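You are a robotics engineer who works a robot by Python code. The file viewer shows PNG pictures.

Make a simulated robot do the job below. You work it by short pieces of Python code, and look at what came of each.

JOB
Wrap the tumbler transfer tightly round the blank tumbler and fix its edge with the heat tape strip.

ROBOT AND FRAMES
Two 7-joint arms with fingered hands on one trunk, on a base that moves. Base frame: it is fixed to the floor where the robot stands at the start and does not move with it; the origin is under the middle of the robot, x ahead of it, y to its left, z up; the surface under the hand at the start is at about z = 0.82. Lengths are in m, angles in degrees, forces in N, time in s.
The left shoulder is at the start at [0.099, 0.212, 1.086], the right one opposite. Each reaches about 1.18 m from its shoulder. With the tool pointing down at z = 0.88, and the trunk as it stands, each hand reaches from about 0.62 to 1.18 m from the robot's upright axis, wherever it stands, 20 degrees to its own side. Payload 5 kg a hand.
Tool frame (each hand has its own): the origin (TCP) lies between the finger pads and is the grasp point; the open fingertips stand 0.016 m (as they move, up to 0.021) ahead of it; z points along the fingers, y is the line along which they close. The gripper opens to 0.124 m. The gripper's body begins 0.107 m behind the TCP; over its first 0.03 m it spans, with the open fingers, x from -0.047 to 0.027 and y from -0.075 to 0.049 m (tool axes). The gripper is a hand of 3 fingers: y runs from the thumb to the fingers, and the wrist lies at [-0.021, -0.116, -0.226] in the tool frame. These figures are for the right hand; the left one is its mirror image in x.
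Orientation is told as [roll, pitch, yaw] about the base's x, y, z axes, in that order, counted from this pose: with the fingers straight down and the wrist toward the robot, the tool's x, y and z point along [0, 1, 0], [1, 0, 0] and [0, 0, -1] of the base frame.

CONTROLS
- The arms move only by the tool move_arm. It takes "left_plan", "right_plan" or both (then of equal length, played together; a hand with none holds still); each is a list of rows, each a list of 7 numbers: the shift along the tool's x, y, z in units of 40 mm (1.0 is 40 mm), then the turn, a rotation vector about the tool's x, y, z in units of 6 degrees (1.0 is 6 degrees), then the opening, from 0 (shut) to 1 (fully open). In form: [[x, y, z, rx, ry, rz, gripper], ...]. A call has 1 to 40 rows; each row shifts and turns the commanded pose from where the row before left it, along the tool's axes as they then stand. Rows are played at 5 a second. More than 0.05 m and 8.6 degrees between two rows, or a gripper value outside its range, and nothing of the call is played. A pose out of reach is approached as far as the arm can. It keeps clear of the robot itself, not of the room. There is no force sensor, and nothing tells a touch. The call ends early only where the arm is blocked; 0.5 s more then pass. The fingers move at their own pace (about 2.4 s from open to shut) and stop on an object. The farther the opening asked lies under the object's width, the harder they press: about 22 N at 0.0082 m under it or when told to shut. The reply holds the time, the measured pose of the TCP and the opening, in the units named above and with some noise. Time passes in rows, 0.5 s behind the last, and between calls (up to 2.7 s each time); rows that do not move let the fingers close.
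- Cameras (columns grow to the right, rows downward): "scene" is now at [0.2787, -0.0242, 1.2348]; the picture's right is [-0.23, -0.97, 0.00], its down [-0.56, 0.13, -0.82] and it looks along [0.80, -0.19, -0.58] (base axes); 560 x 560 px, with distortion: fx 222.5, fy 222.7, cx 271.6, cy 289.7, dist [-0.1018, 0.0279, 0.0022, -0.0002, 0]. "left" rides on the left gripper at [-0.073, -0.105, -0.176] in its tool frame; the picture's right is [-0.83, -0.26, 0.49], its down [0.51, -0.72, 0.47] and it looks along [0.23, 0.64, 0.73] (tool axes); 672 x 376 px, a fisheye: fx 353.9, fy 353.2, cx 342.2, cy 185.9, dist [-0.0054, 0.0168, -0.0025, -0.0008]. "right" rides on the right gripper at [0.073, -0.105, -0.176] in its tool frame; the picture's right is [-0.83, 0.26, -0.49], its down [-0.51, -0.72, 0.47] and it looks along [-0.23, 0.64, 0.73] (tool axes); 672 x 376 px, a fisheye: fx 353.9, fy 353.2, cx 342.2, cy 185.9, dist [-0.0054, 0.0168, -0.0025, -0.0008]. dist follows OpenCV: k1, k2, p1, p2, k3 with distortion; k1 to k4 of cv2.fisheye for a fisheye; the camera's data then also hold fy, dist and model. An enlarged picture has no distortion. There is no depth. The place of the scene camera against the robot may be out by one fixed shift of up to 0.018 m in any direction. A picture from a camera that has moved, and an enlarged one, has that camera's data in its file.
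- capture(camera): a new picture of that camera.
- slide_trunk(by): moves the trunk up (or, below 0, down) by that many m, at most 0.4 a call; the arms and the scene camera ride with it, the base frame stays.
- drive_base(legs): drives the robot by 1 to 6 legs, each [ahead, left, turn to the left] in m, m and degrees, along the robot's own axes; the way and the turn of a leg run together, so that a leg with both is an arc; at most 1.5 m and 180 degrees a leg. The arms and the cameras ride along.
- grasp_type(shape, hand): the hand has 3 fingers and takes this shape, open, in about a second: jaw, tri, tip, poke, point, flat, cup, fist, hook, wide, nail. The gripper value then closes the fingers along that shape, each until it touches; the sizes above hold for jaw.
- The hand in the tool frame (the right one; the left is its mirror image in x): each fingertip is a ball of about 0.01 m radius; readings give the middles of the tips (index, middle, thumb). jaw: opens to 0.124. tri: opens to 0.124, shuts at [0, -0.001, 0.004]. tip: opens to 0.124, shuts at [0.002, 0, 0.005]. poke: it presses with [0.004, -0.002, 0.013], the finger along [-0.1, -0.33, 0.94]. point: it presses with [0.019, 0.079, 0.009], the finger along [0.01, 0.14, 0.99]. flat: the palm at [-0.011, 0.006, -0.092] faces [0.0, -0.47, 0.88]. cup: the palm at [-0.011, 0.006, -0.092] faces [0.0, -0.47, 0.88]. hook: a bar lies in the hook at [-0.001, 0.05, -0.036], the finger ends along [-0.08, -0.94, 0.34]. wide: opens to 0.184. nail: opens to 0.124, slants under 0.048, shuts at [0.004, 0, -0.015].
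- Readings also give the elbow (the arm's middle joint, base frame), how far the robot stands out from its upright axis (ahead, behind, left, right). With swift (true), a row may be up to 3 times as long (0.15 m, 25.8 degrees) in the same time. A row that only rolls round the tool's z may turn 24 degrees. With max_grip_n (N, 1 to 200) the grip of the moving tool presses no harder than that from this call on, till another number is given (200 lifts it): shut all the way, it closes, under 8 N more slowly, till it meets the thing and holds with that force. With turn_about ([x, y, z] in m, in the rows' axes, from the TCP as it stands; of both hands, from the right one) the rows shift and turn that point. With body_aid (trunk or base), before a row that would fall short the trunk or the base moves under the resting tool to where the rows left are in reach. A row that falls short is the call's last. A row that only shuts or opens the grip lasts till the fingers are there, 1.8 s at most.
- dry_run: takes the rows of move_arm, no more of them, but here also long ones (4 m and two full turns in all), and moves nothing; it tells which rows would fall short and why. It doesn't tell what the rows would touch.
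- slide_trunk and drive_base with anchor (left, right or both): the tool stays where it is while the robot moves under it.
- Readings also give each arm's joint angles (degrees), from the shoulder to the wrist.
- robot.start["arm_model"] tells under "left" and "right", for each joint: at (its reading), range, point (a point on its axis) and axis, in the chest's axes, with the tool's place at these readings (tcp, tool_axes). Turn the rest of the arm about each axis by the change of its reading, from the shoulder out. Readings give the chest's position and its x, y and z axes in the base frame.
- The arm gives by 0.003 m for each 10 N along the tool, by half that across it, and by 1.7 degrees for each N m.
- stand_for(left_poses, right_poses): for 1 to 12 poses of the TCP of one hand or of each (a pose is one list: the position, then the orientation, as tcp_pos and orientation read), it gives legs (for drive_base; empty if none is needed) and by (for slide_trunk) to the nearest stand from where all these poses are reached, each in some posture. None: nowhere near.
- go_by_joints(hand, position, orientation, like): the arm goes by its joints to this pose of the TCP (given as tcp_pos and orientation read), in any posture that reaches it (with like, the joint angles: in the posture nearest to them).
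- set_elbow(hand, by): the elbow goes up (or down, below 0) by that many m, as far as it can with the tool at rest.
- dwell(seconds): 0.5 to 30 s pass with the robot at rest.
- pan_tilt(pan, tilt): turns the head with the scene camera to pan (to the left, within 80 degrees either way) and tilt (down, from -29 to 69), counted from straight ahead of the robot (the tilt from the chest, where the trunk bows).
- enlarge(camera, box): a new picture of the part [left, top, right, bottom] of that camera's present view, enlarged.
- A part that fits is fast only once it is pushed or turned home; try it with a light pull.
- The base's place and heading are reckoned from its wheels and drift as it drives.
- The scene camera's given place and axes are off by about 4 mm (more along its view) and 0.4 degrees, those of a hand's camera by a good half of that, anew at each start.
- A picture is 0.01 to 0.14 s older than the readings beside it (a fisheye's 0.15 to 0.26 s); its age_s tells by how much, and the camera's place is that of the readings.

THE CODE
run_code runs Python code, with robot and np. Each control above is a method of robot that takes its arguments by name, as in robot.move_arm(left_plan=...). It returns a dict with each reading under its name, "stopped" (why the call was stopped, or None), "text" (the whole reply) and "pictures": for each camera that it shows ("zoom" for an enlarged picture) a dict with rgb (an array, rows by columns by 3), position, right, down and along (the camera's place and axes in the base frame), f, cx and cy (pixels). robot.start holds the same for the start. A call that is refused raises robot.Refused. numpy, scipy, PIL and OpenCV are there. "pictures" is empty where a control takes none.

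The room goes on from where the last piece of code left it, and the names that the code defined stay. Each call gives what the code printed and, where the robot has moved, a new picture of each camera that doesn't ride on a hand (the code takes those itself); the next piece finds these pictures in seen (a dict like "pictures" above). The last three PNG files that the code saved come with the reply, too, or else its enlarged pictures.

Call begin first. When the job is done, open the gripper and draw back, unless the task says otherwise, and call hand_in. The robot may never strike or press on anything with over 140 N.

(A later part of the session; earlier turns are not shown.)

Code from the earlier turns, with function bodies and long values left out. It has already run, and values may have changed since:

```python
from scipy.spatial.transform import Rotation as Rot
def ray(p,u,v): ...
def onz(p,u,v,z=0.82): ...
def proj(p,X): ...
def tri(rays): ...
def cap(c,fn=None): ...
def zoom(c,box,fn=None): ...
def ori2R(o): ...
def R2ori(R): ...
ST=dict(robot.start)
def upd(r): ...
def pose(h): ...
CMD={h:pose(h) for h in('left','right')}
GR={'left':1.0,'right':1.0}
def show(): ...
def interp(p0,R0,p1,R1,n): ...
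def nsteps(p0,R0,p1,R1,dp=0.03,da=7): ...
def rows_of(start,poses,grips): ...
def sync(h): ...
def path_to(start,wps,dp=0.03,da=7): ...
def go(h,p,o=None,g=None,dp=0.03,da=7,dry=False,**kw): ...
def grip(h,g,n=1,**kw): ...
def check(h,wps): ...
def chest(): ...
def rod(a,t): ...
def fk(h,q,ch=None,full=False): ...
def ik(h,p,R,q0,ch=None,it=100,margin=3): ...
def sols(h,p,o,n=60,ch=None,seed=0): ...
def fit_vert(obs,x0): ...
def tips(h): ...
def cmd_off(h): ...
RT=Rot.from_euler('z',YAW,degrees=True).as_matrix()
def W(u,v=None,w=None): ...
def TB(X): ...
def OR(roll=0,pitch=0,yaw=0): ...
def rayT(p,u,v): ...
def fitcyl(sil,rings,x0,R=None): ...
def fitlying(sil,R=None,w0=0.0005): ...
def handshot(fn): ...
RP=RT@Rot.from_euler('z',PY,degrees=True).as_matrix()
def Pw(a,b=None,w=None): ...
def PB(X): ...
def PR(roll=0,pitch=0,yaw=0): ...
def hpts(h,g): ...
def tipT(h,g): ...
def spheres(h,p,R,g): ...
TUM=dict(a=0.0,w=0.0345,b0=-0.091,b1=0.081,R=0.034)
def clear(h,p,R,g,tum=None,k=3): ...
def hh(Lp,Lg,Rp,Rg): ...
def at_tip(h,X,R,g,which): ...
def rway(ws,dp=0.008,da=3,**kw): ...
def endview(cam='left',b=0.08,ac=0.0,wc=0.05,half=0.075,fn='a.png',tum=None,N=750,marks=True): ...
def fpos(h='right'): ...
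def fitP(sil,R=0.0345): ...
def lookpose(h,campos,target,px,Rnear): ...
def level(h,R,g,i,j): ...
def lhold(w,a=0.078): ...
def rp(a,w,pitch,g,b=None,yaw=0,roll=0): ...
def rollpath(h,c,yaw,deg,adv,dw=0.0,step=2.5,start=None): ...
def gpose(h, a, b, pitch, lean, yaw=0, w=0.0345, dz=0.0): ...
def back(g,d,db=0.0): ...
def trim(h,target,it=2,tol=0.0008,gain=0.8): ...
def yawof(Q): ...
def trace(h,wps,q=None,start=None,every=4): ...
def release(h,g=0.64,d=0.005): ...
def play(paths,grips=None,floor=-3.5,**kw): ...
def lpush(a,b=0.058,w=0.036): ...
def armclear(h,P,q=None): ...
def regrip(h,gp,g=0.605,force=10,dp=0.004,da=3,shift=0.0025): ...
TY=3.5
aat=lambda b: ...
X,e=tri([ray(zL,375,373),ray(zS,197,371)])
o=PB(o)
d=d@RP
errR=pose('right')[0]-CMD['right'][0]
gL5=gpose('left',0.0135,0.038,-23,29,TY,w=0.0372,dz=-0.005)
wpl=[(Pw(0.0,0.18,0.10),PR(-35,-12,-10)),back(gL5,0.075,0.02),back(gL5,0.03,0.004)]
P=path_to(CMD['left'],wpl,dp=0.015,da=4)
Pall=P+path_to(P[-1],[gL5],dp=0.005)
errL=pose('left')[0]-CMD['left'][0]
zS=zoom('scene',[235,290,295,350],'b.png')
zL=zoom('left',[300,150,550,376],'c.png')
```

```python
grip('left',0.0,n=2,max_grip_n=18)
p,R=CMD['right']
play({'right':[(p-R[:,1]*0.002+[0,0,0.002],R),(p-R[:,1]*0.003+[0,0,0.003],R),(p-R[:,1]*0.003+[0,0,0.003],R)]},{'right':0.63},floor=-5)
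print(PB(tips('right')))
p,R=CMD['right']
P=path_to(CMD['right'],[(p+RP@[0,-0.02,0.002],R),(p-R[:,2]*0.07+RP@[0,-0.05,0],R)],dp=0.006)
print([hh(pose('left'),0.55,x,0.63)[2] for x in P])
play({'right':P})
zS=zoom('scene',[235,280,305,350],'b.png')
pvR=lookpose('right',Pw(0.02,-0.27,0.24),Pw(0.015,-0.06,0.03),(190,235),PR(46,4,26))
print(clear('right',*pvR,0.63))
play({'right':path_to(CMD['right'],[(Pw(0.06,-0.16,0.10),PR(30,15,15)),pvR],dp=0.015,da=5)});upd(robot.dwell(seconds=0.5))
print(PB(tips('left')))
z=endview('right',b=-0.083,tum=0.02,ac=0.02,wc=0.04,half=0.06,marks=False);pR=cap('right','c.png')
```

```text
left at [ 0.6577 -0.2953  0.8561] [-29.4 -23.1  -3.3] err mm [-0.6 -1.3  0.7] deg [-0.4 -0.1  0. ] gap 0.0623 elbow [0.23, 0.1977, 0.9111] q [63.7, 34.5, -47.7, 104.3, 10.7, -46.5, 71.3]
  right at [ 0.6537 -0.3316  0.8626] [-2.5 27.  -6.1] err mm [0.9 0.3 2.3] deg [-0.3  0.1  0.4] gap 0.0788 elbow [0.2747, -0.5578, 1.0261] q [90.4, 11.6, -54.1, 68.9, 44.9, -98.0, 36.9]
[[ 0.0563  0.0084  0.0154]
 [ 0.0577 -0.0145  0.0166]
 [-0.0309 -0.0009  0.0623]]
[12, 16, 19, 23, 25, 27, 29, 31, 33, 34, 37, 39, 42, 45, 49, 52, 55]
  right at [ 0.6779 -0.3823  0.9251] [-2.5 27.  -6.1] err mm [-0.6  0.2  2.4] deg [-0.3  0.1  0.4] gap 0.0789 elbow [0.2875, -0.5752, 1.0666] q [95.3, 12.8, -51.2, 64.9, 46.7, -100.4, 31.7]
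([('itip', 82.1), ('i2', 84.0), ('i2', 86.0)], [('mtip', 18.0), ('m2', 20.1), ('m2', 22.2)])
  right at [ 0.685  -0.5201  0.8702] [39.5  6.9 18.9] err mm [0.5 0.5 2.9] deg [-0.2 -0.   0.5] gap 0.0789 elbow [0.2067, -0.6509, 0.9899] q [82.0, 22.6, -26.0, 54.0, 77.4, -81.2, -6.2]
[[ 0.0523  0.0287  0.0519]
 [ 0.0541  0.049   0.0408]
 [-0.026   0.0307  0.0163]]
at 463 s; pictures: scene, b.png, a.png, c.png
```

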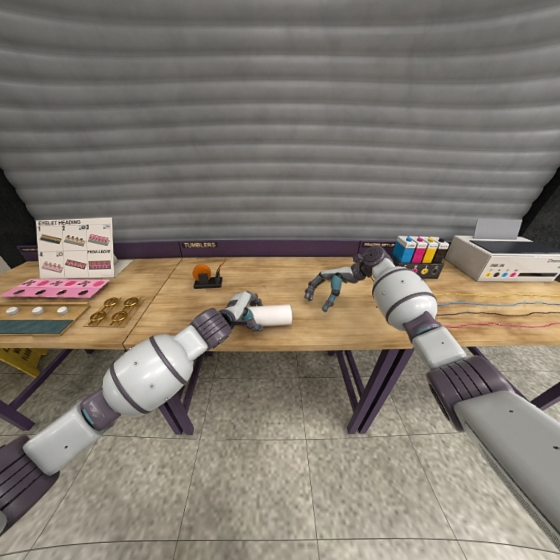

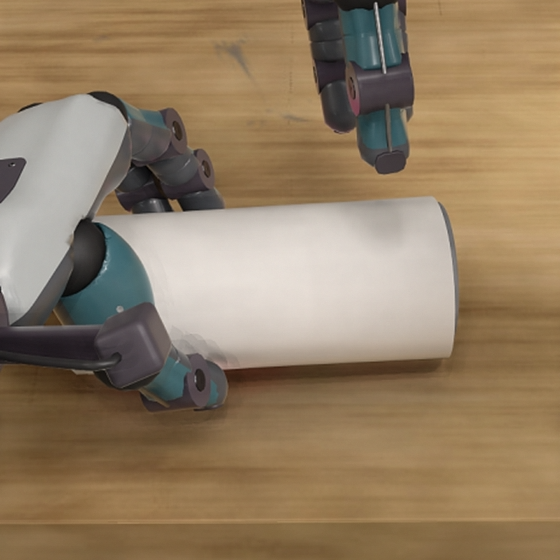

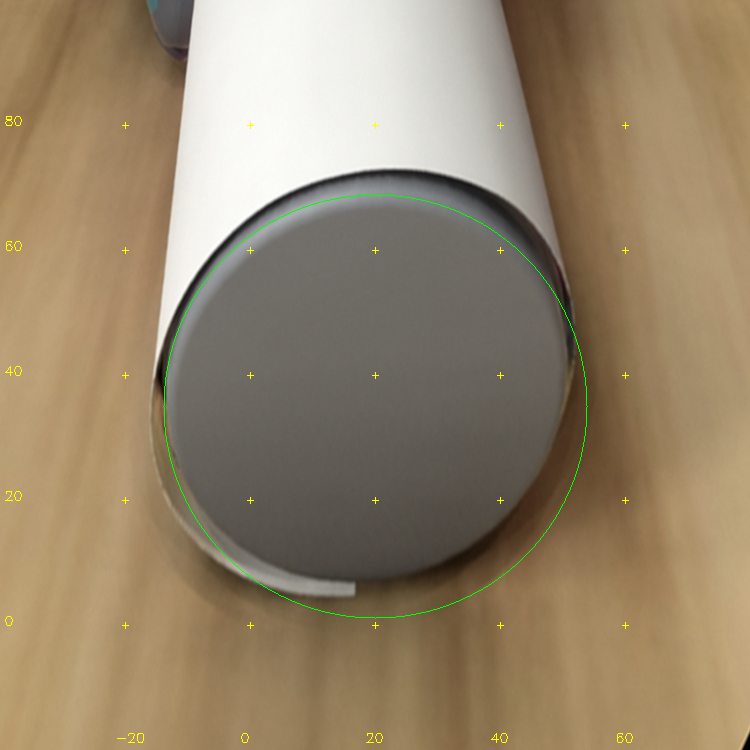

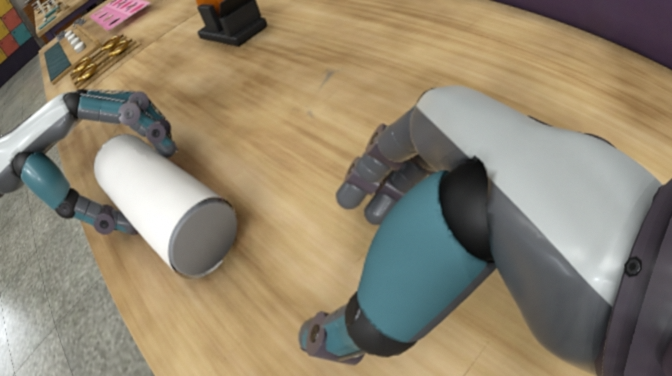

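```python
print(fitP([(zS,110,216),(zS,432,197),(zS,240,368),(zS,448,357)]))
pl,Rl=pose('left');ty=np.radians(4.0)
e_w=RP@np.array([-np.sin(ty),np.cos(ty),0]);c_w=Pw(0.0135,0.031,0.038);th=tips('left')[2]
n_w=th-c_w;n_w-=e_w*(n_w@e_w);print('thumb radius',np.linalg.norm(n_w));n_w/=np.linalg.norm(n_w);f_w=np.cross(n_w,e_w);print('flap dir',f_w@RP)
ROLL=dict(c=Rl.T@(c_w-pl),F=Rl.T@np.stack([e_w,n_w,f_w],1))   # axis (to the bottom end), thumb radial, flap direction, in the left tool frame
def present(cT,tilt=15,yaw=0):
    t=np.radians(tilt);Y=Rot.from_euler('z',yaw,degrees=True).as_matrix()
    e=Y@np.array([-1.,0,0]);n=Y@np.array([0,np.sin(t),np.cos(t)]);f=np.cross(n,e)
    R=RT@np.stack([e,n,f],1)@ROLL['F'].T
    return W(cT)-R@ROLL['c'],R
pp=present([0.02,0.12,0.22]);print(TB(pp[0]),R2ori(RT.T@pp[1]),(pp[1]@ROLL['F']).T@RT)
p,R=CMD['left']
m1=(p+[0,0,0.06],R);m2=(W(0.06,0.08,0.20),PR(-29,15,10));m3=(W(0.04,0.10,0.22),PR(-29,60,50))
wpl=[m1,m2,m3,pp]
check('left',wpl);trace('left',wpl);P=path_to(CMD['left'],wpl,dp=0.012,da=4);print(len(P),armclear('left',P[::4]),[hh(x,0.55,pose('right'),0.63)[2] for x in P[::4]])
```

```text
{'a': 0.019, 'yaw': 1.73, 'res': array([0.7, 1.9, 1. , 1.3])}
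thumb radius 0.044977304395026015
flap dir [ 0.4809  0.0336 -0.8761]
[0.0158 0.1182 0.2202] [151.6155  69.2739 -88.9603] [[-1.      0.     -0.    ]
 [ 0.      0.2588  0.9659]
 [ 0.     -0.9659  0.2588]]
every row is in reach
left fingertips at the last pose, as now bent (base frame): [[0.595, -0.22, 1.003], [0.573, -0.227, 1.008], [0.591, -0.191, 1.084]]
   [ 65.  35. -48. 106.  13. -48.  71.] 0.0 elbow [-0.4   0.46  0.1 ] wrist [-0.09  0.15  0.18]
   [ 74.  37. -46. 109.  31. -64.  70.] 0.0 elbow [-0.36  0.47  0.15] wrist [-0.08  0.16  0.29]
   [ 84.  36. -42. 103.  56. -87.  73.] 0.0 elbow [-0.31  0.47  0.21] wrist [-0.03  0.19  0.41]
   [ 83.  35. -37.  99.  64. -95.  92.] 0.0 elbow [-0.31  0.46  0.2 ] wrist [-0.01  0.22  0.42]
   [  80.   33.  -31.   97.   73. -100.  112.] 0.0 elbow [-0.32  0.45  0.18] wrist [0.   0.25 0.42]
   [ 69.  33. -20. 101.  80. -93. 129.] 0.0 elbow [-0.37  0.46  0.12] wrist [-0.03  0.31  0.37]
   [ 55.  30.  -9. 107.  84. -79. 143.] 0.0 elbow [-0.44  0.44  0.05] wrist [-0.08  0.33  0.3 ]
   [ 49.  27.  -4. 111.  83. -72. 151.] 0.0 elbow [-0.48  0.42  0.02] wrist [-0.11  0.33  0.26]
47 [128, 164, 207, 246, 268, 265, 261, 254, 242, 225, 210, 207] [173, 180, 207, 241, 270, 280, 291, 301, 307, 310, 312, 314]
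at 463 s; pictures: scene
```

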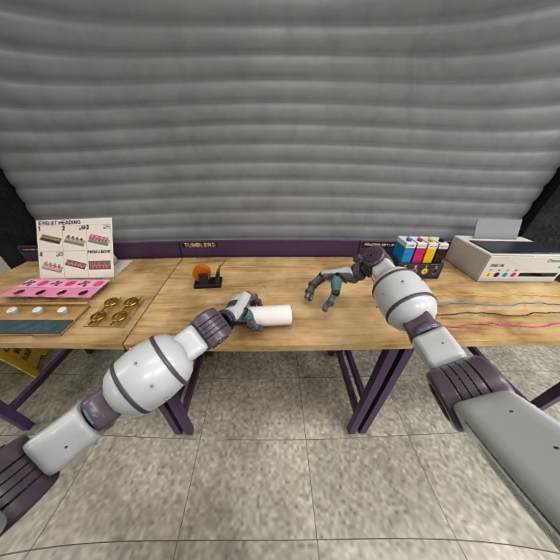

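```python
p,R=CMD['left']
go('left',p+[0,0,0.03],R,dp=0.004);upd(robot.dwell(seconds=1));print(PB(tips('left')))
z=endview('right',b=-0.083,tum=None,ac=0.02,wc=0.06,half=0.06,marks=False);zS=zoom('scene',[235,275,305,345],'b.png')
```

```text
left at [ 0.6575 -0.2973  0.8859] [-29.1 -23.2  -3.4] err mm [-0.8 -3.3  0.5] deg [-0.1 -0.2  0.1] gap 0.062 elbow [0.243, 0.2009, 0.9218] q [66.1, 35.1, -47.8, 106.1, 13.0, -49.4, 70.9]
[[ 0.0533  0.0279  0.0812]
 [ 0.0541  0.0486  0.0697]
 [-0.025   0.0298  0.0458]]
at 466 s; pictures: scene, a.png, b.png
```

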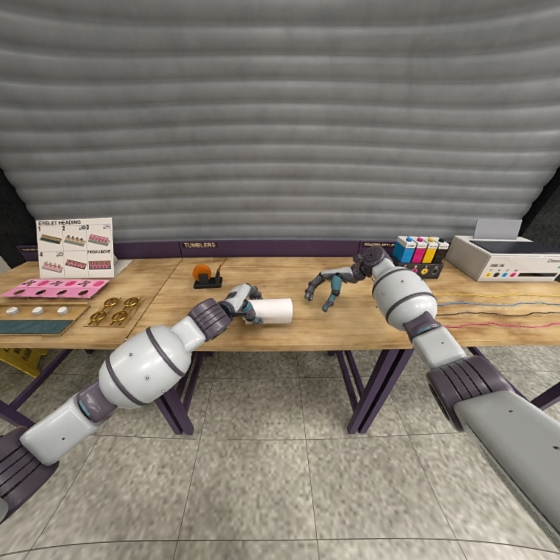

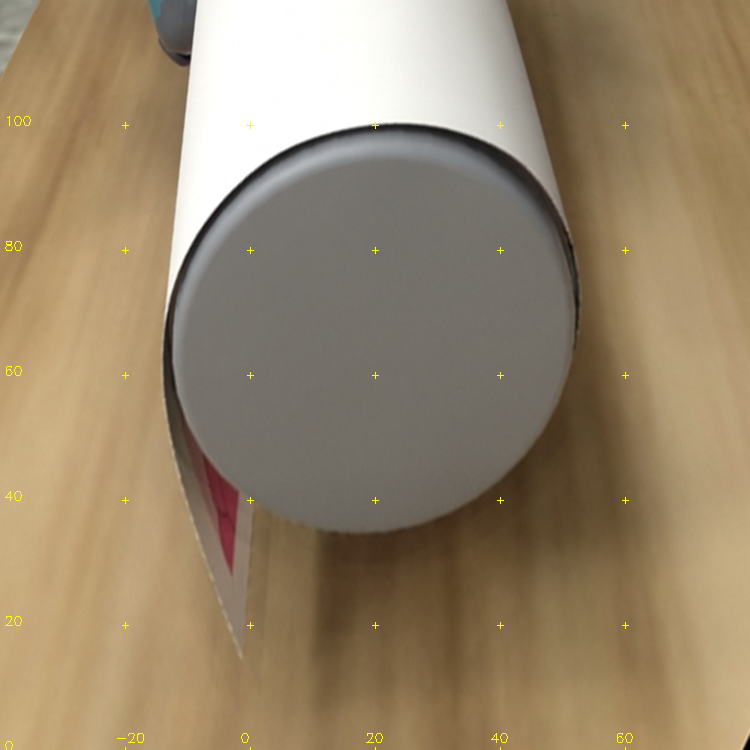

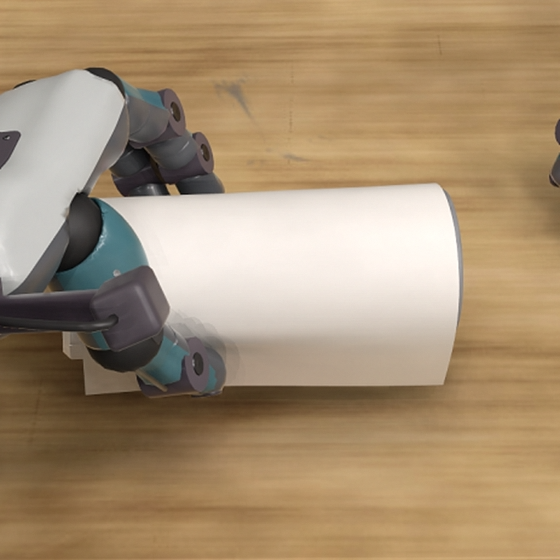

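```python
P=path_to(CMD['left'],wpl,dp=0.012,da=4)
play({'left':P});upd(robot.dwell(seconds=0.7));print(ST['left_fingertips'])
sc=cap('scene');c=proj(sc,W(0.06,0.11,0.23))[0];zS=zoom('scene',[c[0]-55,c[1]-55,c[0]+55,c[1]+55],'b.png');pL=cap('left','a.png')
```

```text
left at [ 0.5895 -0.2037  1.0408] [152.2  69.4 -98. ] err mm [ 0.4 -2.5  0.6] deg [ 0.1 -0.2  0.1] gap 0.062 elbow [0.1587, 0.2, 0.8537] q [49.5, 30.5, -7.6, 111.3, 84.8, -67.7, 151.6]
[[-0.0075, 0.0405, 0.0049], [0.0161, 0.0379, 0.0049], [-0.0001, -0.0435, 0.0026]]
at 476 s; pictures: scene, b.png, a.png
```

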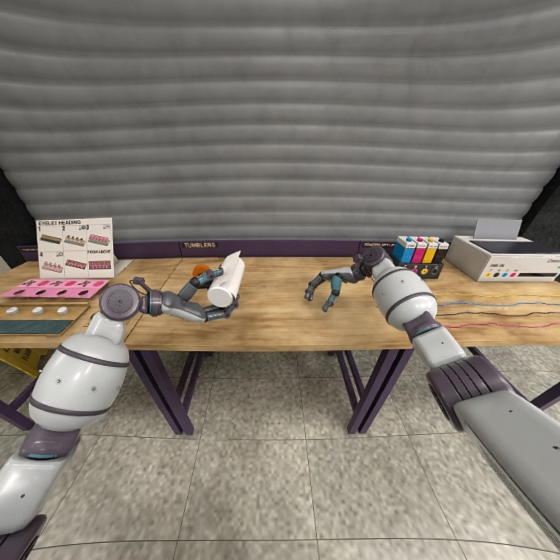

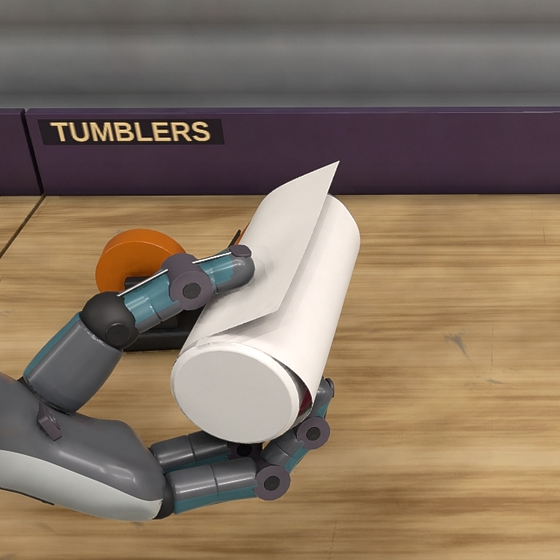

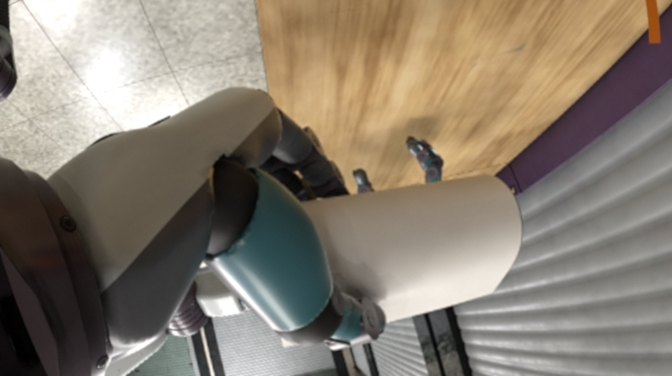

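```python
go('right',W(0.02,-0.22,0.20),OR(0,-15,55),dp=0.02,da=5)
r=upd(robot.grasp_type(shape='tip',hand='right'));print(ST['right_fingertips'],ST['right_finger_gap']);GR['right']=1.0
go('left',CMD['left'][0]+RT@[0,0.06,0.02],None,dp=0.012)
r=upd(robot.drive_base(legs=[[0.18,0,0]],anchor='left'));sync('left');sync('right');show();print(ST['robot x, y, heading'],TB(ST['left_elbow']),TB(ST['right_elbow']))
print(cmd_off('left'),cmd_off('right'),ST['left_fingertips'])
```

```text
right at [ 0.5372 -0.5351  1.0242] [ -0.3 -14.9  45.5] err mm [0.9 0.2 4.2] deg [-0.3 -0.1  0.1] gap 0.0789 elbow [0.0691, -0.7687, 0.9754] q [68.9, 41.5, -19.3, 104.2, 78.0, -77.1, -21.6]
[[0.001, 0.0702, 0.003], [-0.013, -0.0039, -0.0545], [0.0006, -0.0717, 0.0022]] 0.1113
  left at [ 0.6006 -0.1457  1.0609] [151.5  69.2 -98.6] err mm [ 1.4 -3.6  0.7] deg [-0.1  0.1  0.2] gap 0.062 elbow [0.1557, 0.2319, 0.8733] q [49.4, 34.2, -3.0, 109.2, 90.9, -70.6, 149.1]
left [0.5966, -0.1444, 1.0623] [151.8, 69.1, -98.4] gap 0.062 q [25.5, 38.3, 11.8, 133.4, 94.0, -67.9, 154.6]
right [0.7077, -0.5652, 1.0256] [-0.1, -14.8, 45.7] gap 0.111 q [69.0, 41.5, -19.3, 104.1, 78.1, -77.2, -21.6]
stopped None clock 486.0
[0.0002, -0.2269, -10.0] [-0.4686  0.507   0.037 ] [-0.2228 -0.5274  0.1523]
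[-0.0011  0.     -0.0012] [ 0.0024  0.0003 -0.0017] [[-0.0075, 0.0405, 0.0049], [0.0161, 0.0379, 0.0049], [-0.0001, -0.0435, 0.0026]]
at 486 s; pictures: scene
```

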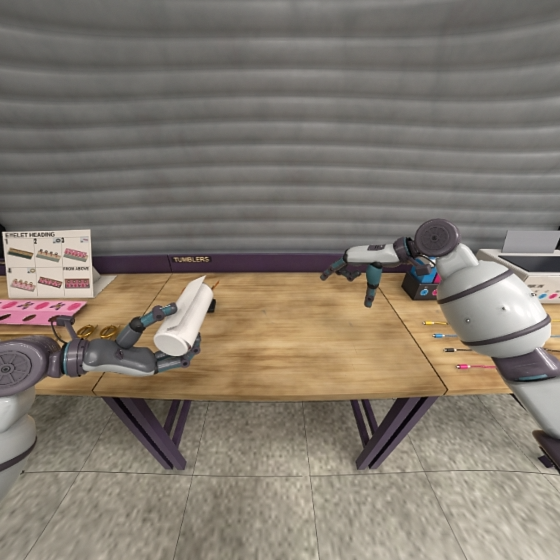

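```python
show()
import inspect
ps=cap('scene','a.png'); pr=cap('right','b.png'); pl=cap('left','c.png')
print(ps['position'], pr['position'], pl['position'])
print(ROLL)
```

```text
left [0.5966, -0.1444, 1.0623] [151.8, 69.1, -98.4] gap 0.062 q [25.5, 38.3, 11.8, 133.4, 94.0, -67.9, 154.6]
right [0.7077, -0.5652, 1.0256] [-0.1, -14.8, 45.7] gap 0.111 q [69.0, 41.5, -19.3, 104.1, 78.1, -77.2, -21.6]
stopped None clock 486.0
[ 0.2393 -0.269   1.3877] [ 0.5551 -0.6176  1.168 ] [0.6087 0.0695 1.092 ]
{'c': array([-0.0045, -0.0004,  0.0006]), 'F': array([[ 0.8716,  0.0433,  0.4884],
       [-0.0064, -0.995 ,  0.0997],
       [-0.4902,  0.09  ,  0.8669]])}
at 489 s; pictures: a.png, b.png, c.png
```

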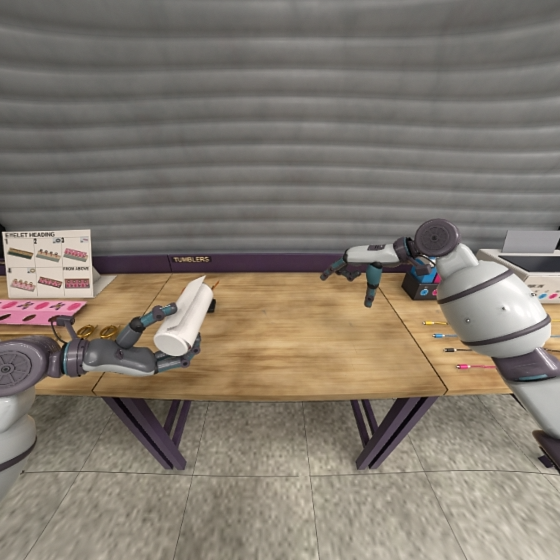

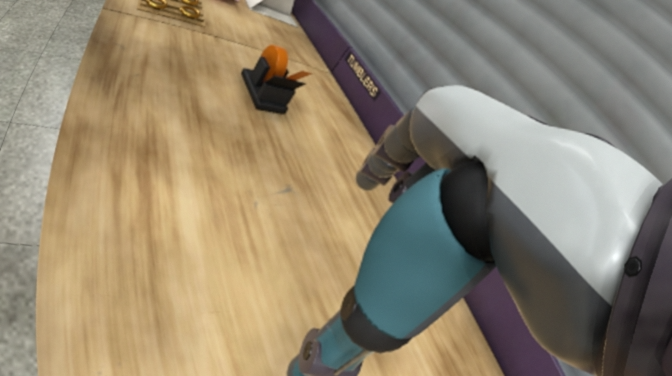

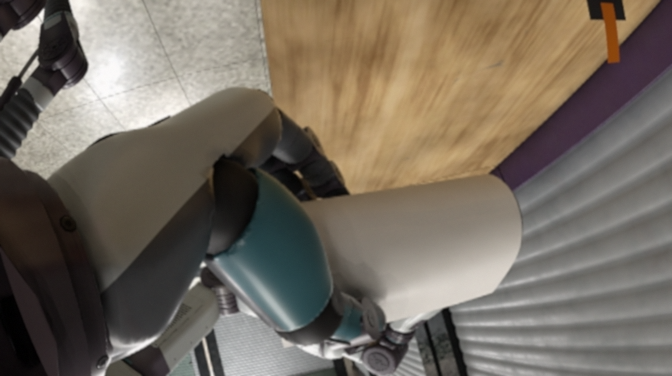

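```python
zr=zoom('right',[235,30,335,130],'a.png'); zl=zoom('left',[560,0,660,100],'b.png')
for z in (zr,zl): print(z['rgb'].shape, z['f'], z['cx'], z['cy'])
T0=[np.array(x) for x in [(0.964,-0.184,0.944),(0.941,-0.182,0.944),(0.967,-0.140,0.891),(0.944,-0.1395,0.890)]]
for z in (zr,zl): print([np.round(proj(z,X),0).tolist() for X in T0])
```

```text
(672, 672, 3) 2038.1 698.7 996.9
(672, 672, 3) 937.2 -678.4 865.5
[[[512.0, 297.0]], [[449.0, 276.0]], [[375.0, 350.0]], [[313.0, 337.0]]]
[[[372.0, 379.0]], [[307.0, 394.0]], [[416.0, 113.0]], [[338.0, 130.0]]]
at 492 s; pictures: a.png, b.png
```

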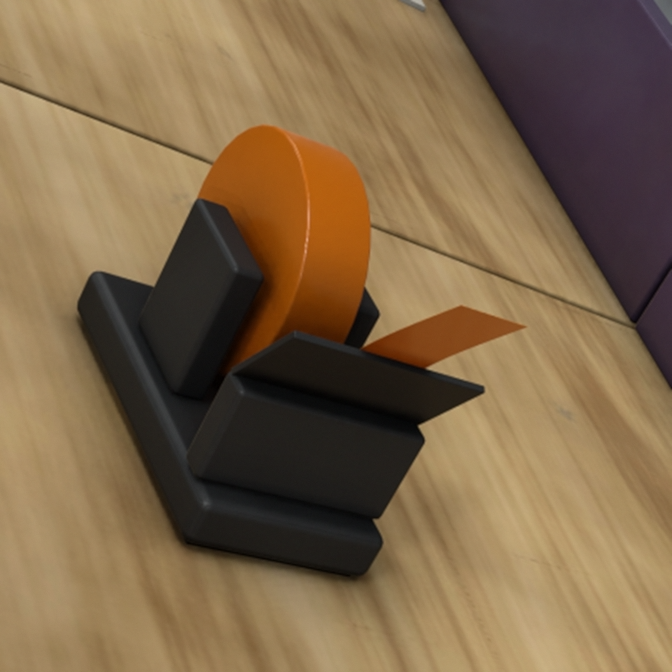

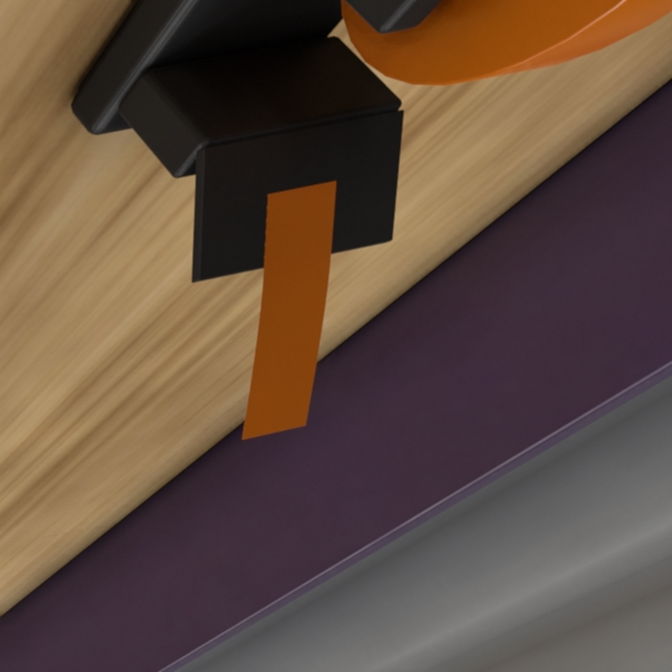

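```python
def T2(pa,a,pb,b):
    return tri([ray(pa,*a),ray(pb,*b)])
print(ray(zr,526,326))
for n,a,b in [('tip far',(526,326),(306,426)),('tip near',(462,306),(243,439)),('plate near',(295,332),(193,281)),('plate far',(484,388),(391,240))]:
    print(n,T2(zr,a,zl,b))
```

```text
(array([ 0.5551, -0.6176,  1.168 ]), array([ 0.6491,  0.6708, -0.3587]))
tip far (array([ 0.9584, -0.2007,  0.9448]), [np.float64(0.000329921286365082), np.float64(0.0003299212863648506)])
tip near (array([ 0.9356, -0.1987,  0.9443]), [np.float64(0.0004781494028559998), np.float64(0.00047814940285612507)])
plate near (array([ 0.9151, -0.1665,  0.9053]), [np.float64(0.0006341023114522721), np.float64(0.000634102311452066)])
plate far (array([ 0.9842, -0.1725,  0.9055]), [np.float64(0.00035209141434617707), np.float64(0.0003520914143466673)])
at 492 s; pictures: none, as the robot has not moved
```

```python
ew=np.array([0.0691,-0.006,0]); ew/=np.linalg.norm(ew)
eh=np.array([ew[1],-ew[0],0])   # horizontal, toward the tip (right)
tipN=np.array([0.9356,-0.1987,0.9443]); tipF=np.array([0.9584,-0.2007,0.9448])
im=zl['rgb'].astype(int)
org=(im[:,:,0]-im[:,:,2]>85)&(im[:,:,2]<45)
def onplane(p,u,v,X0,n):
    o,d=ray(p,u,v); t=((X0-o)@n)/(d@n); return o+t*d
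prof=[]
for v in [198,220,245,268,290,320,350,380,410,424,436]:
    us=np.where(org[v,225:350])[0]+225
    if len(us)==0: continue
    A=onplane(zl,us.min()-0.5,v,tipN,ew); B=onplane(zl,us.max()+0.5,v,tipF,ew)
    print(v,us.min(),us.max(),np.round([(A-tipN)@eh,A[2]],4),np.round([(B-tipF)@eh,B[2]],4))
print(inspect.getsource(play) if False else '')
tipC=(tipN+tipF)/2
el=np.radians(49); elv=np.cos(el)*eh+np.sin(el)*np.array([0,0,1])
zt=-elv; yt=np.cos(el)*np.array([0,0,1])-np.sin(el)*eh; xt=np.cross(yt,zt)
Rg=np.c_[xt,yt,zt]; print(R2ori(Rg), Rg)
Pg=tipC-0.012*elv-Rg@np.array([0.002,0,0.005]); print(Pg)
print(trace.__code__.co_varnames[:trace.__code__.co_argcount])
print(trace('right',[(Pg+0.08*elv,Rg),(Pg,Rg)]))
```

```text
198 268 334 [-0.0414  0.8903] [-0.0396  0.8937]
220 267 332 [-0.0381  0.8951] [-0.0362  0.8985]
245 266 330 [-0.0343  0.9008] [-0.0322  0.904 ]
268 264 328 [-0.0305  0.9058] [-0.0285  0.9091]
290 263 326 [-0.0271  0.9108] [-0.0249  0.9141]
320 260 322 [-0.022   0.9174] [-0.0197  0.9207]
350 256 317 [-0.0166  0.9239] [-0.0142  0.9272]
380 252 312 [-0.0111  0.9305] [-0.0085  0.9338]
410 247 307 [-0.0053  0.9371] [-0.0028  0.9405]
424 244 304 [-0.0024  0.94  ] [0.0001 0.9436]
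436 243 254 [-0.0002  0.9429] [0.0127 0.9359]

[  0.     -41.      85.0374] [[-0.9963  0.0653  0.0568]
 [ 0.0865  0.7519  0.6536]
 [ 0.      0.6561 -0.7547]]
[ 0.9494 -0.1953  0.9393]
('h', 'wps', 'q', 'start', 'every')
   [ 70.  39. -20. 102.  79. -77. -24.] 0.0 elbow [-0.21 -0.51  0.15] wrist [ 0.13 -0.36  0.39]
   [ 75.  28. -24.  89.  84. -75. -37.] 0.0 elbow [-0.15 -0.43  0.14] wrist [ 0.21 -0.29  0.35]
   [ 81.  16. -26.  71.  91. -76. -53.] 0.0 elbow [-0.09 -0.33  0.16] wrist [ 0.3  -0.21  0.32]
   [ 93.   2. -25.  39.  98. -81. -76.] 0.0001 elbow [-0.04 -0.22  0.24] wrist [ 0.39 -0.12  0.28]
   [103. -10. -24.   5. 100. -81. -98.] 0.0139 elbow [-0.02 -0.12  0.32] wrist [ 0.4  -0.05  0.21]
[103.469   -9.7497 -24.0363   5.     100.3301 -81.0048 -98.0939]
at 492 s; pictures: none, as the robot has not moved
```

```python
print(ST['text'])
from scipy.spatial.transform import Rotation as Rot
for ang in [0,15,30,45]:
    R=Rg@Rot.from_euler('y',ang,degrees=True).as_matrix()
    if R[0,2]<Rg[0,2]-1e-6: R=Rg@Rot.from_euler('y',-ang,degrees=True).as_matrix()
    P=tipC-0.012*elv-R@np.array([0.002,0,0.005])
    print(ang,np.round(R2ori(R),1),np.round(R[:,2],2))
    trace('right',[(P-0.08*R[:,2],R),(P,R)],every=100)
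```

```text
clock: 486.0
left_tcp_pos: [0.5966, -0.1444, 1.0623]
left_orientation: [151.8, 69.1, -98.4]
left_finger_gap: 0.062
left_shape: jaw
left_fingertips: [[-0.0075, 0.0405, 0.0049], [0.0161, 0.0379, 0.0049], [-0.0001, -0.0435, 0.0026]]
left_joint angles: [25.5, 38.3, 11.8, 133.4, 94.0, -67.9, 154.6]
left_elbow: [0.1772, 0.2636, 0.857]
right_tcp_pos: [0.7077, -0.5652, 1.0256]
right_orientation: [-0.1, -14.8, 45.7]
right_finger_gap: 0.111
right_shape: tip
right_fingertips: [[0.0003, 0.0708, 0.0027], [-0.0127, -0.0042, -0.0571], [0.0006, -0.0717, 0.0022]]
right_joint angles: [69.0, 41.5, -19.3, 104.1, 78.1, -77.2, -21.6]
right_elbow: [0.2452, -0.7974, 0.9723]
trunk travel left (down, up): [-0.423, 0.14]
robot x, y, heading: [0.0002, -0.2269, -10.0]
stands out: [0.812, 0.263, 0.606, 0.614]
chest position: [0.0557, -0.2368, 1.2372]
chest axes: [[0.87, -0.1502, -0.4696], [0.1701, 0.9854, 0.0], [0.4628, -0.0799, 0.8829]]
head pan, tilt: [0.1, 34.9]
0 [  0. -41.  85.] [ 0.06  0.65 -0.75]
   [ 70.  39. -20. 102.  79. -77. -24.] 0.0 elbow [-0.21 -0.51  0.15] wrist [ 0.13 -0.36  0.39]
   [103. -10. -24.   5. 100. -81. -98.] 0.0139 elbow [-0.02 -0.12  0.32] wrist [ 0.4  -0.05  0.21]
15 [-15. -41.  85.] [ 0.31  0.61 -0.73]
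   [ 70.  39. -20. 103.  78. -76. -24.] 0.0 elbow [-0.21 -0.51  0.15] wrist [ 0.13 -0.35  0.39]
   [ 85.  -2. -26.  46.  94. -66. -86.] 0.0 elbow [-0.07 -0.19  0.17] wrist [ 0.35 -0.05  0.21]
30 [-30. -41.  85.] [ 0.55  0.52 -0.65]
   [ 69.  39. -20. 104.  77. -75. -23.] 0.0 elbow [-0.21 -0.51  0.14] wrist [ 0.12 -0.35  0.38]
   [ 76.   1. -27.  62.  88. -52. -86.] 0.0 elbow [-0.11 -0.21  0.11] wrist [ 0.29 -0.05  0.2 ]
45 [-45. -41.  85.] [ 0.74  0.4  -0.53]
   [ 68.  40. -20. 105.  76. -74. -23.] 0.0 elbow [-0.22 -0.51  0.14] wrist [ 0.12 -0.35  0.38]
   [ 70.   4. -32.  72.  85. -35. -88.] 0.0 elbow [-0.14 -0.23  0.07] wrist [ 0.24 -0.03  0.17]
at 492 s; pictures: none, as the robot has not moved
```

```python
grip('right',0.0,n=2,max_grip_n=10); print(ST['right_fingertips'],ST['right_finger_gap'])
grip('right',0.3,n=2); print(ST['right_fingertips'],ST['right_finger_gap'])
SK=20
Rg2=Rg@Rot.from_euler('y',-SK,degrees=True).as_matrix()
print(np.round(R2ori(Rg2),1),np.round(Rg2[:,2],2))
```

```text
right at [ 0.7107 -0.5649  1.0248] [ -0.1 -14.8  45.7] err mm [ 3.   0.3 -0.8] deg [0. 0. 0.] gap 0.0001 elbow [0.2452, -0.7974, 0.9723] q [69.0, 41.5, -19.3, 104.1, 78.1, -77.2, -21.6]
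[[0.0037, 0.0058, 0.0055], [-0.0138, -0.0041, -0.0589], [-0.0005, -0.0105, 0.0039]] 0.0001
  right at [ 0.7107 -0.5649  1.0248] [ -0.1 -14.8  45.7] err mm [ 3.   0.3 -0.8] deg [0. 0. 0.] gap 0.0386 elbow [0.2452, -0.7974, 0.9723] q [69.0, 41.5, -19.3, 104.1, 78.1, -77.2, -21.6]
[[0.0005, 0.0272, 0.0056], [-0.0132, -0.004, -0.0571], [-0.0009, -0.0279, 0.0025]] 0.0386
[-20. -41.  85.] [ 0.39  0.58 -0.71]
at 500 s; pictures: scene
```

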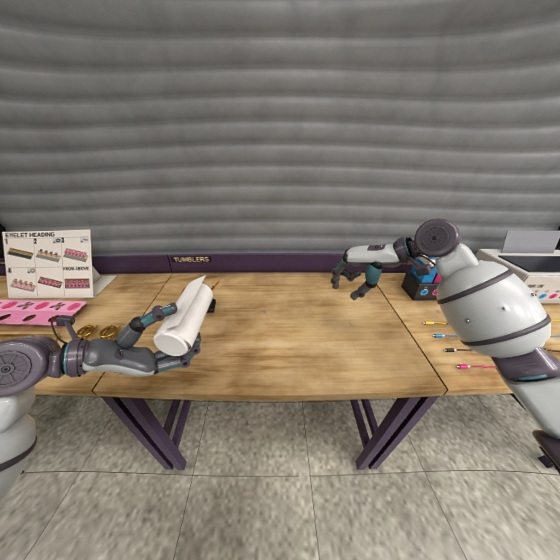

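```python
PIN=np.array([0.0016,-0.0018,0.0047])
Pg=tipC-0.012*elv-Rg2@PIN
pre=Pg-0.05*Rg2[:,2]
go('right',pre,Rg2,g=0.3)
trim('right',(pre,Rg2)) if False else None
zr=zoom('right',[250,100,450,300],'a.png'); zl=zoom('left',[532,0,672,140],'b.png'); pr=cap('right','c.png')
print(ST['right_fingertips'])
```

```text
right at [ 0.9313 -0.2232  0.9728] [-20.  -41.1  84.8] err mm [ 3.6 -0.2 -3.1] deg [ 0.1 -0.  -0.2] gap 0.0386 elbow [0.4263, -0.5177, 0.9597] q [80.3, 2.4, -25.3, 59.9, 90.9, -62.6, -79.5]
[[0.0005, 0.0272, 0.0056], [-0.0132, -0.004, -0.0571], [-0.0009, -0.0279, 0.0025]]
at 504 s; pictures: scene, a.png, b.png, c.png
```

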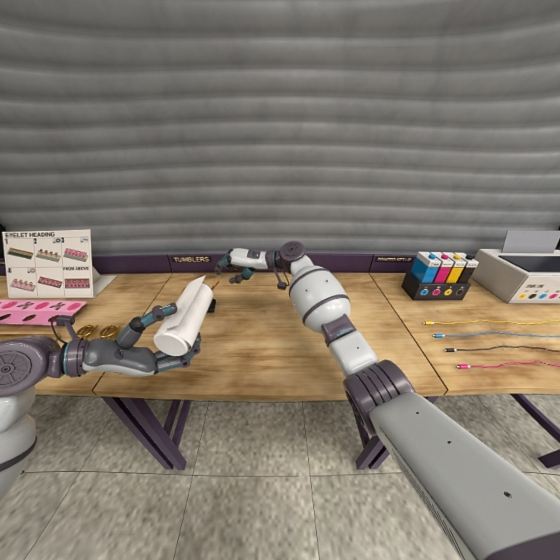

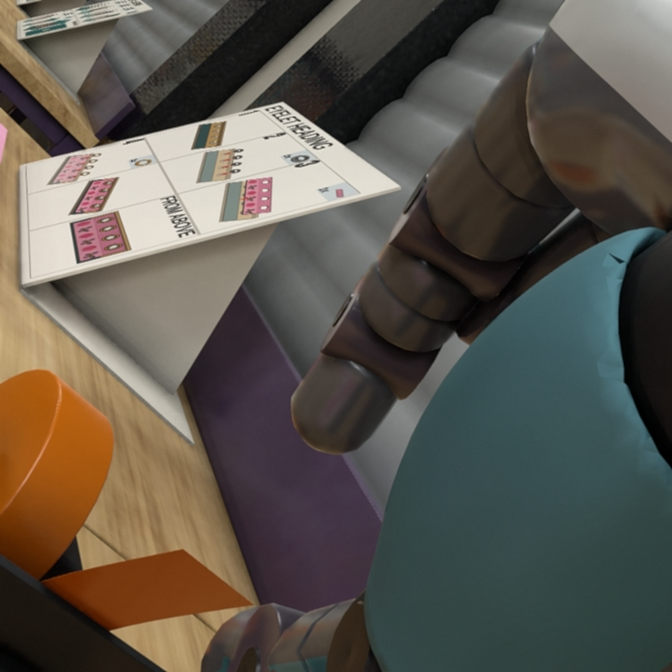

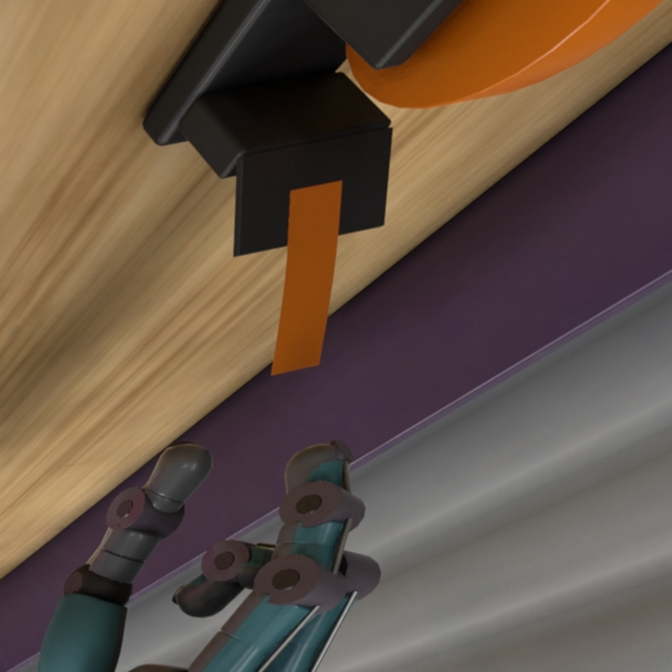

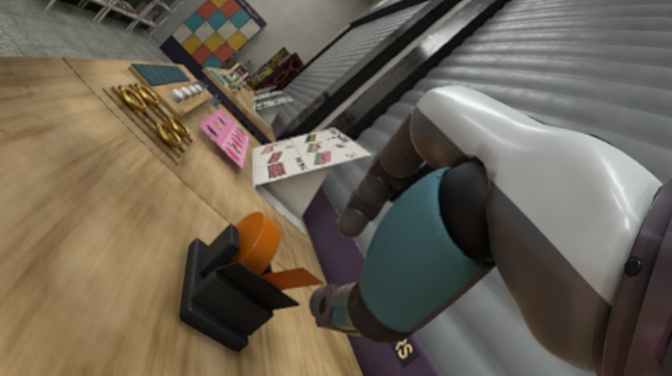

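```python
a=T2(zr,(253,603),zl,(319,365)); b=T2(zr,(183,549),zl,(271,375))
print(a,b)
tp=tips('right'); print(tp)
for z in (zr,zl): print(np.round(proj(z,np.array(tp)),0).tolist())
print(T2(zr,(338,405),zl,(317,472)), T2(zr,(250,655),zl,(184,472)))
```

```text
(array([ 0.9579, -0.2   ,  0.945 ]), [np.float64(0.00043990265041636106), np.float64(0.00043990265041636697)]) (array([ 0.9347, -0.1979,  0.9447]), [np.float64(0.0005831316058054473), np.float64(0.0005831316058051851)])
[[ 0.9349 -0.1994  0.9866]
 [ 0.9205 -0.2636  1.014 ]
 [ 0.9312 -0.243   0.9529]]
[[329.0, 421.0], [558.0, 470.0], [267.0, 668.0]]
[[329.0, 456.0], [213.0, 593.0], [197.0, 460.0]]
(array([ 0.9306, -0.2029,  0.9908]), [np.float64(4.317075768258767e-05), np.float64(4.3170757682712946e-05)]) (array([ 0.9242, -0.2453,  0.9552]), [np.float64(0.0011780242747357868), np.float64(0.0011780242747360824)])
at 504 s; pictures: none, as the robot has not moved
```

```python
tipC=(a[0]+b[0])/2
Pg=tipC-0.011*elv-Rg2@PIN
off=pose('right')[0]-CMD['right'][0]; print(off)
go('right',Pg-off,Rg2,g=0.3,dp=0.012)
print(pose('right')[0]-Pg)
zr=zoom('right',[260,170,420,330],'a.png'); zl=zoom('left',[532,0,672,140],'b.png')
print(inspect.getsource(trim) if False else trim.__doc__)
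```

```text
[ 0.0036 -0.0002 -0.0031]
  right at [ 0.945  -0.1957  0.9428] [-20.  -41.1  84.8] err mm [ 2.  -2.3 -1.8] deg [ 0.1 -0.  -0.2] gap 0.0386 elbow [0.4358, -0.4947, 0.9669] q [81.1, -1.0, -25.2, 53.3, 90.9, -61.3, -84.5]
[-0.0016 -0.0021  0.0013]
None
at 505 s; pictures: scene, a.png, b.png
```

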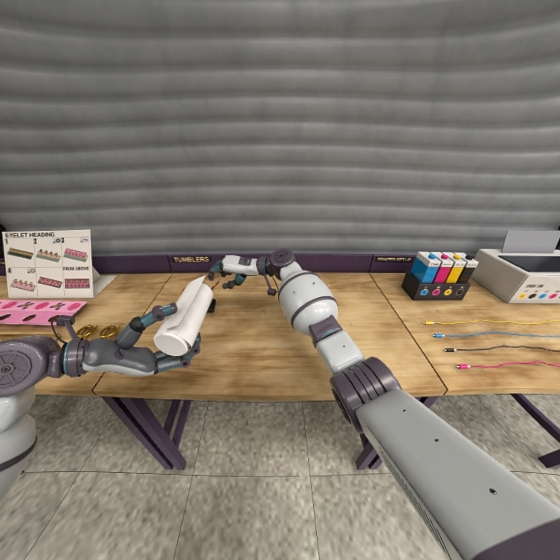

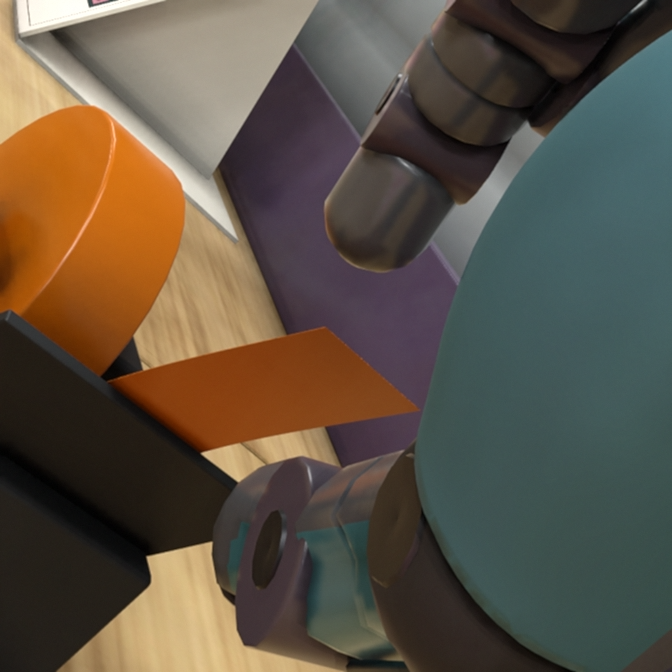

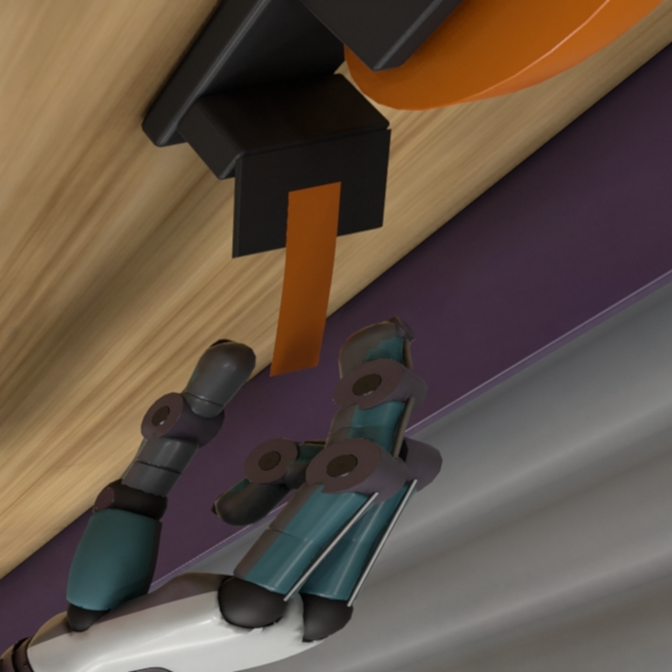

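```python
Pg=tipC-0.012*elv-Rg2@PIN
for i in range(2):
    e=Pg-pose('right')[0]
    if np.linalg.norm(e)<0.0007: break
    go('right',CMD['right'][0]+0.8*e,Rg2,g=0.3)
print(pose('right')[0]-Pg)
grip('right',0.0,n=3,max_grip_n=10)
print(ST['right_fingertips'],ST['right_finger_gap'])
zr=zoom('right',[260,170,420,330],'a.png'); zl=zoom('left',[532,0,672,140],'b.png')
```

```text
right at [ 0.9462 -0.1928  0.9436] [-20.  -41.1  84.8] err mm [ 1.8 -1.6  0.7] deg [ 0.1 -0.  -0.2] gap 0.0386 elbow [0.4375, -0.4923, 0.9641] q [81.1, -1.2, -25.2, 53.0, 90.9, -61.1, -84.6]
  right at [ 0.9474 -0.1915  0.9408] [-20.  -41.1  84.8] err mm [ 2.6 -0.1  0.2] deg [ 0.1 -0.  -0.2] gap 0.0386 elbow [0.435, -0.4959, 0.9642] q [81.1, -1.3, -25.2, 52.7, 90.9, -61.1, -84.9]
[0.0007 0.0015 0.0001]
  right at [ 0.9475 -0.1915  0.9408] [-20.  -41.1  84.8] err mm [ 2.7 -0.1  0.2] deg [ 0.1 -0.  -0.2] gap 0.0002 elbow [0.4363, -0.4962, 0.9657] q [81.1, -1.3, -25.2, 52.7, 90.9, -61.1, -85.0]
[[0.0037, 0.0074, 0.006], [-0.0127, -0.0045, -0.0576], [-0.0004, -0.0101, 0.0036]] 0.0002
at 510 s; pictures: scene, a.png, b.png
```

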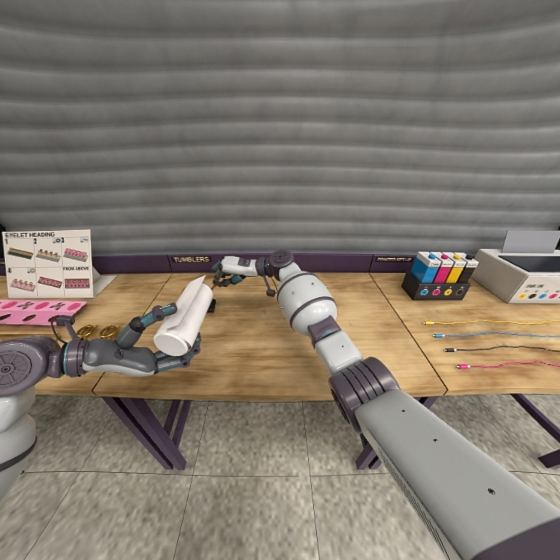

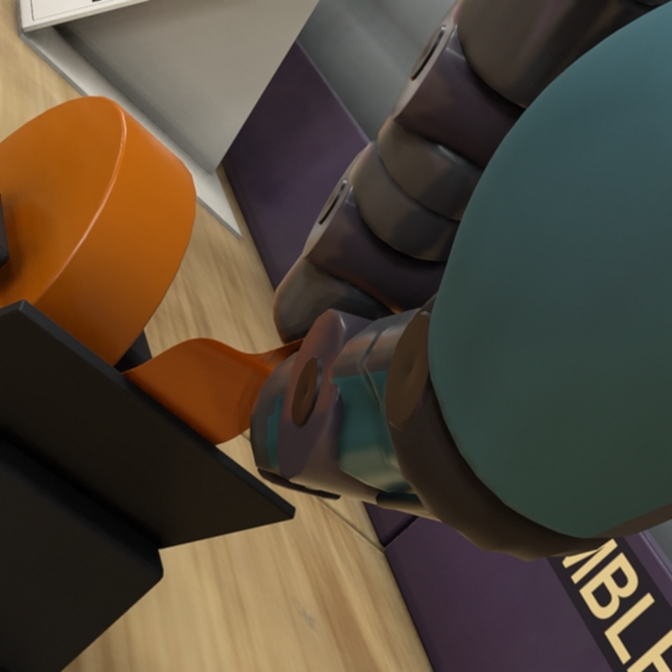

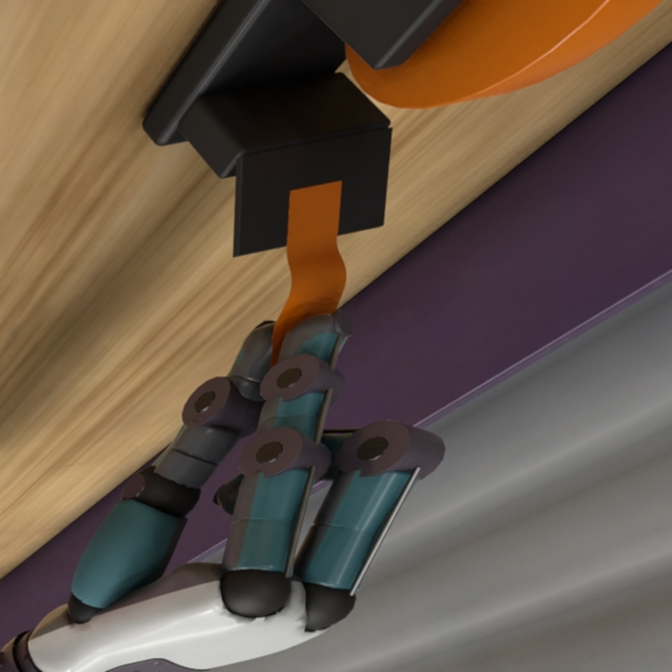

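```python
PE=np.array([0.9497,-0.1695,0.9054])
pts=[]
for uv in [(122,120),(115,175),(85,235),(22,302),(100,98),(40,115),(5,150)]:
    X=onplane(zr,*uv,tipC-0.0125*ew,ew); pts.append([(X-PE)@eh,X[2]-PE[2]])
pts=np.array(pts); print(np.round(pts,4))
A=np.c_[2*pts,np.ones(len(pts))]; s=np.linalg.lstsq(A,(pts**2).sum(1),rcond=None)[0]
print('centre',s[:2],'r',np.sqrt(s[2]+s[0]**2+s[1]**2))
pin=pose('right')[0]+pose('right')[1]@PIN; print('pin',(pin-PE)@eh,pin[2]-PE[2],(pin-PE)@ew)
```

```text
[[-0.0745  0.0194]
 [-0.0567  0.0137]
 [-0.0459  0.0034]
 [-0.0431 -0.0139]
 [-0.0918  0.0163]
 [-0.1092  0.0002]
 [-0.1081 -0.0113]]
centre [-0.0763 -0.0131] r 0.033474059156727014
pin 0.02020163251979745 0.030476195974977527 -0.00017675282988212362
at 510 s; pictures: none, as the robot has not moved
```

```python
ez=np.array([0,0,1.0])
off=pose('right')[0]-CMD['right'][0]
def peelpose(hx,vz,rot):
    Rr=Rot.from_rotvec(np.radians(rot)*np.cross(eh,ez)).as_matrix()@Rg2
    return (PE+hx*eh+vz*ez-Rr@PIN-off,Rr)
wps=[]
for k in range(1,9):
    e=np.radians(56+54*k/8); wps.append(peelpose(0.0375*np.cos(e),0.0375*np.sin(e),45*k/8))
print(np.round(R2ori(wps[-1][1]),1))
trace('right',wps+[peelpose(-0.036,0.04,45),peelpose(-0.036,0.10,45)],every=4)
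```

```text
[-20.   4.  85.]
   [ 83.  -1. -29.  54.  87. -61. -81.] 0.0 elbow [-0.08 -0.2   0.16] wrist [ 0.33 -0.03  0.24]
   [ 92.  -2. -41.  53.  72. -65. -68.] 0.0 elbow [-0.05 -0.18  0.22] wrist [0.32 0.04 0.32]
   [ 99.  -8. -50.  44.  63. -69. -63.] 0.0 elbow [-0.04 -0.12  0.28] wrist [0.31 0.14 0.36]
   [103.  -9. -49.  45.  64. -73. -61.] 0.0 elbow [-0.03 -0.12  0.31] wrist [0.31 0.14 0.42]
at 510 s; pictures: none, as the robot has not moved
```

```python
play({'right':wps},{'right':0.0})
zr=zoom('right',[230,150,430,350],'a.png'); zl=zoom('left',[532,0,672,140],'b.png')
pin=pose('right')[0]+pose('right')[1]@PIN; print('pin',(pin-PE)@eh,pin[2]-PE[2],(pin-PE)@ew)
```

```text
right at [ 0.9507 -0.1544  0.9451] [-19.9   3.9  85. ] err mm [ 2.5  0.1 -0.2] deg [ 0.1  0.1 -0. ] gap 0.0002 elbow [0.5046, -0.4645, 1.1162] q [102.1, -3.9, -60.3, 46.4, 73.6, -65.6, -61.1]
pin -0.012996382554071748 0.03486996119655983 -0.00021604725179573918
at 513 s; pictures: scene, a.png, b.png
```

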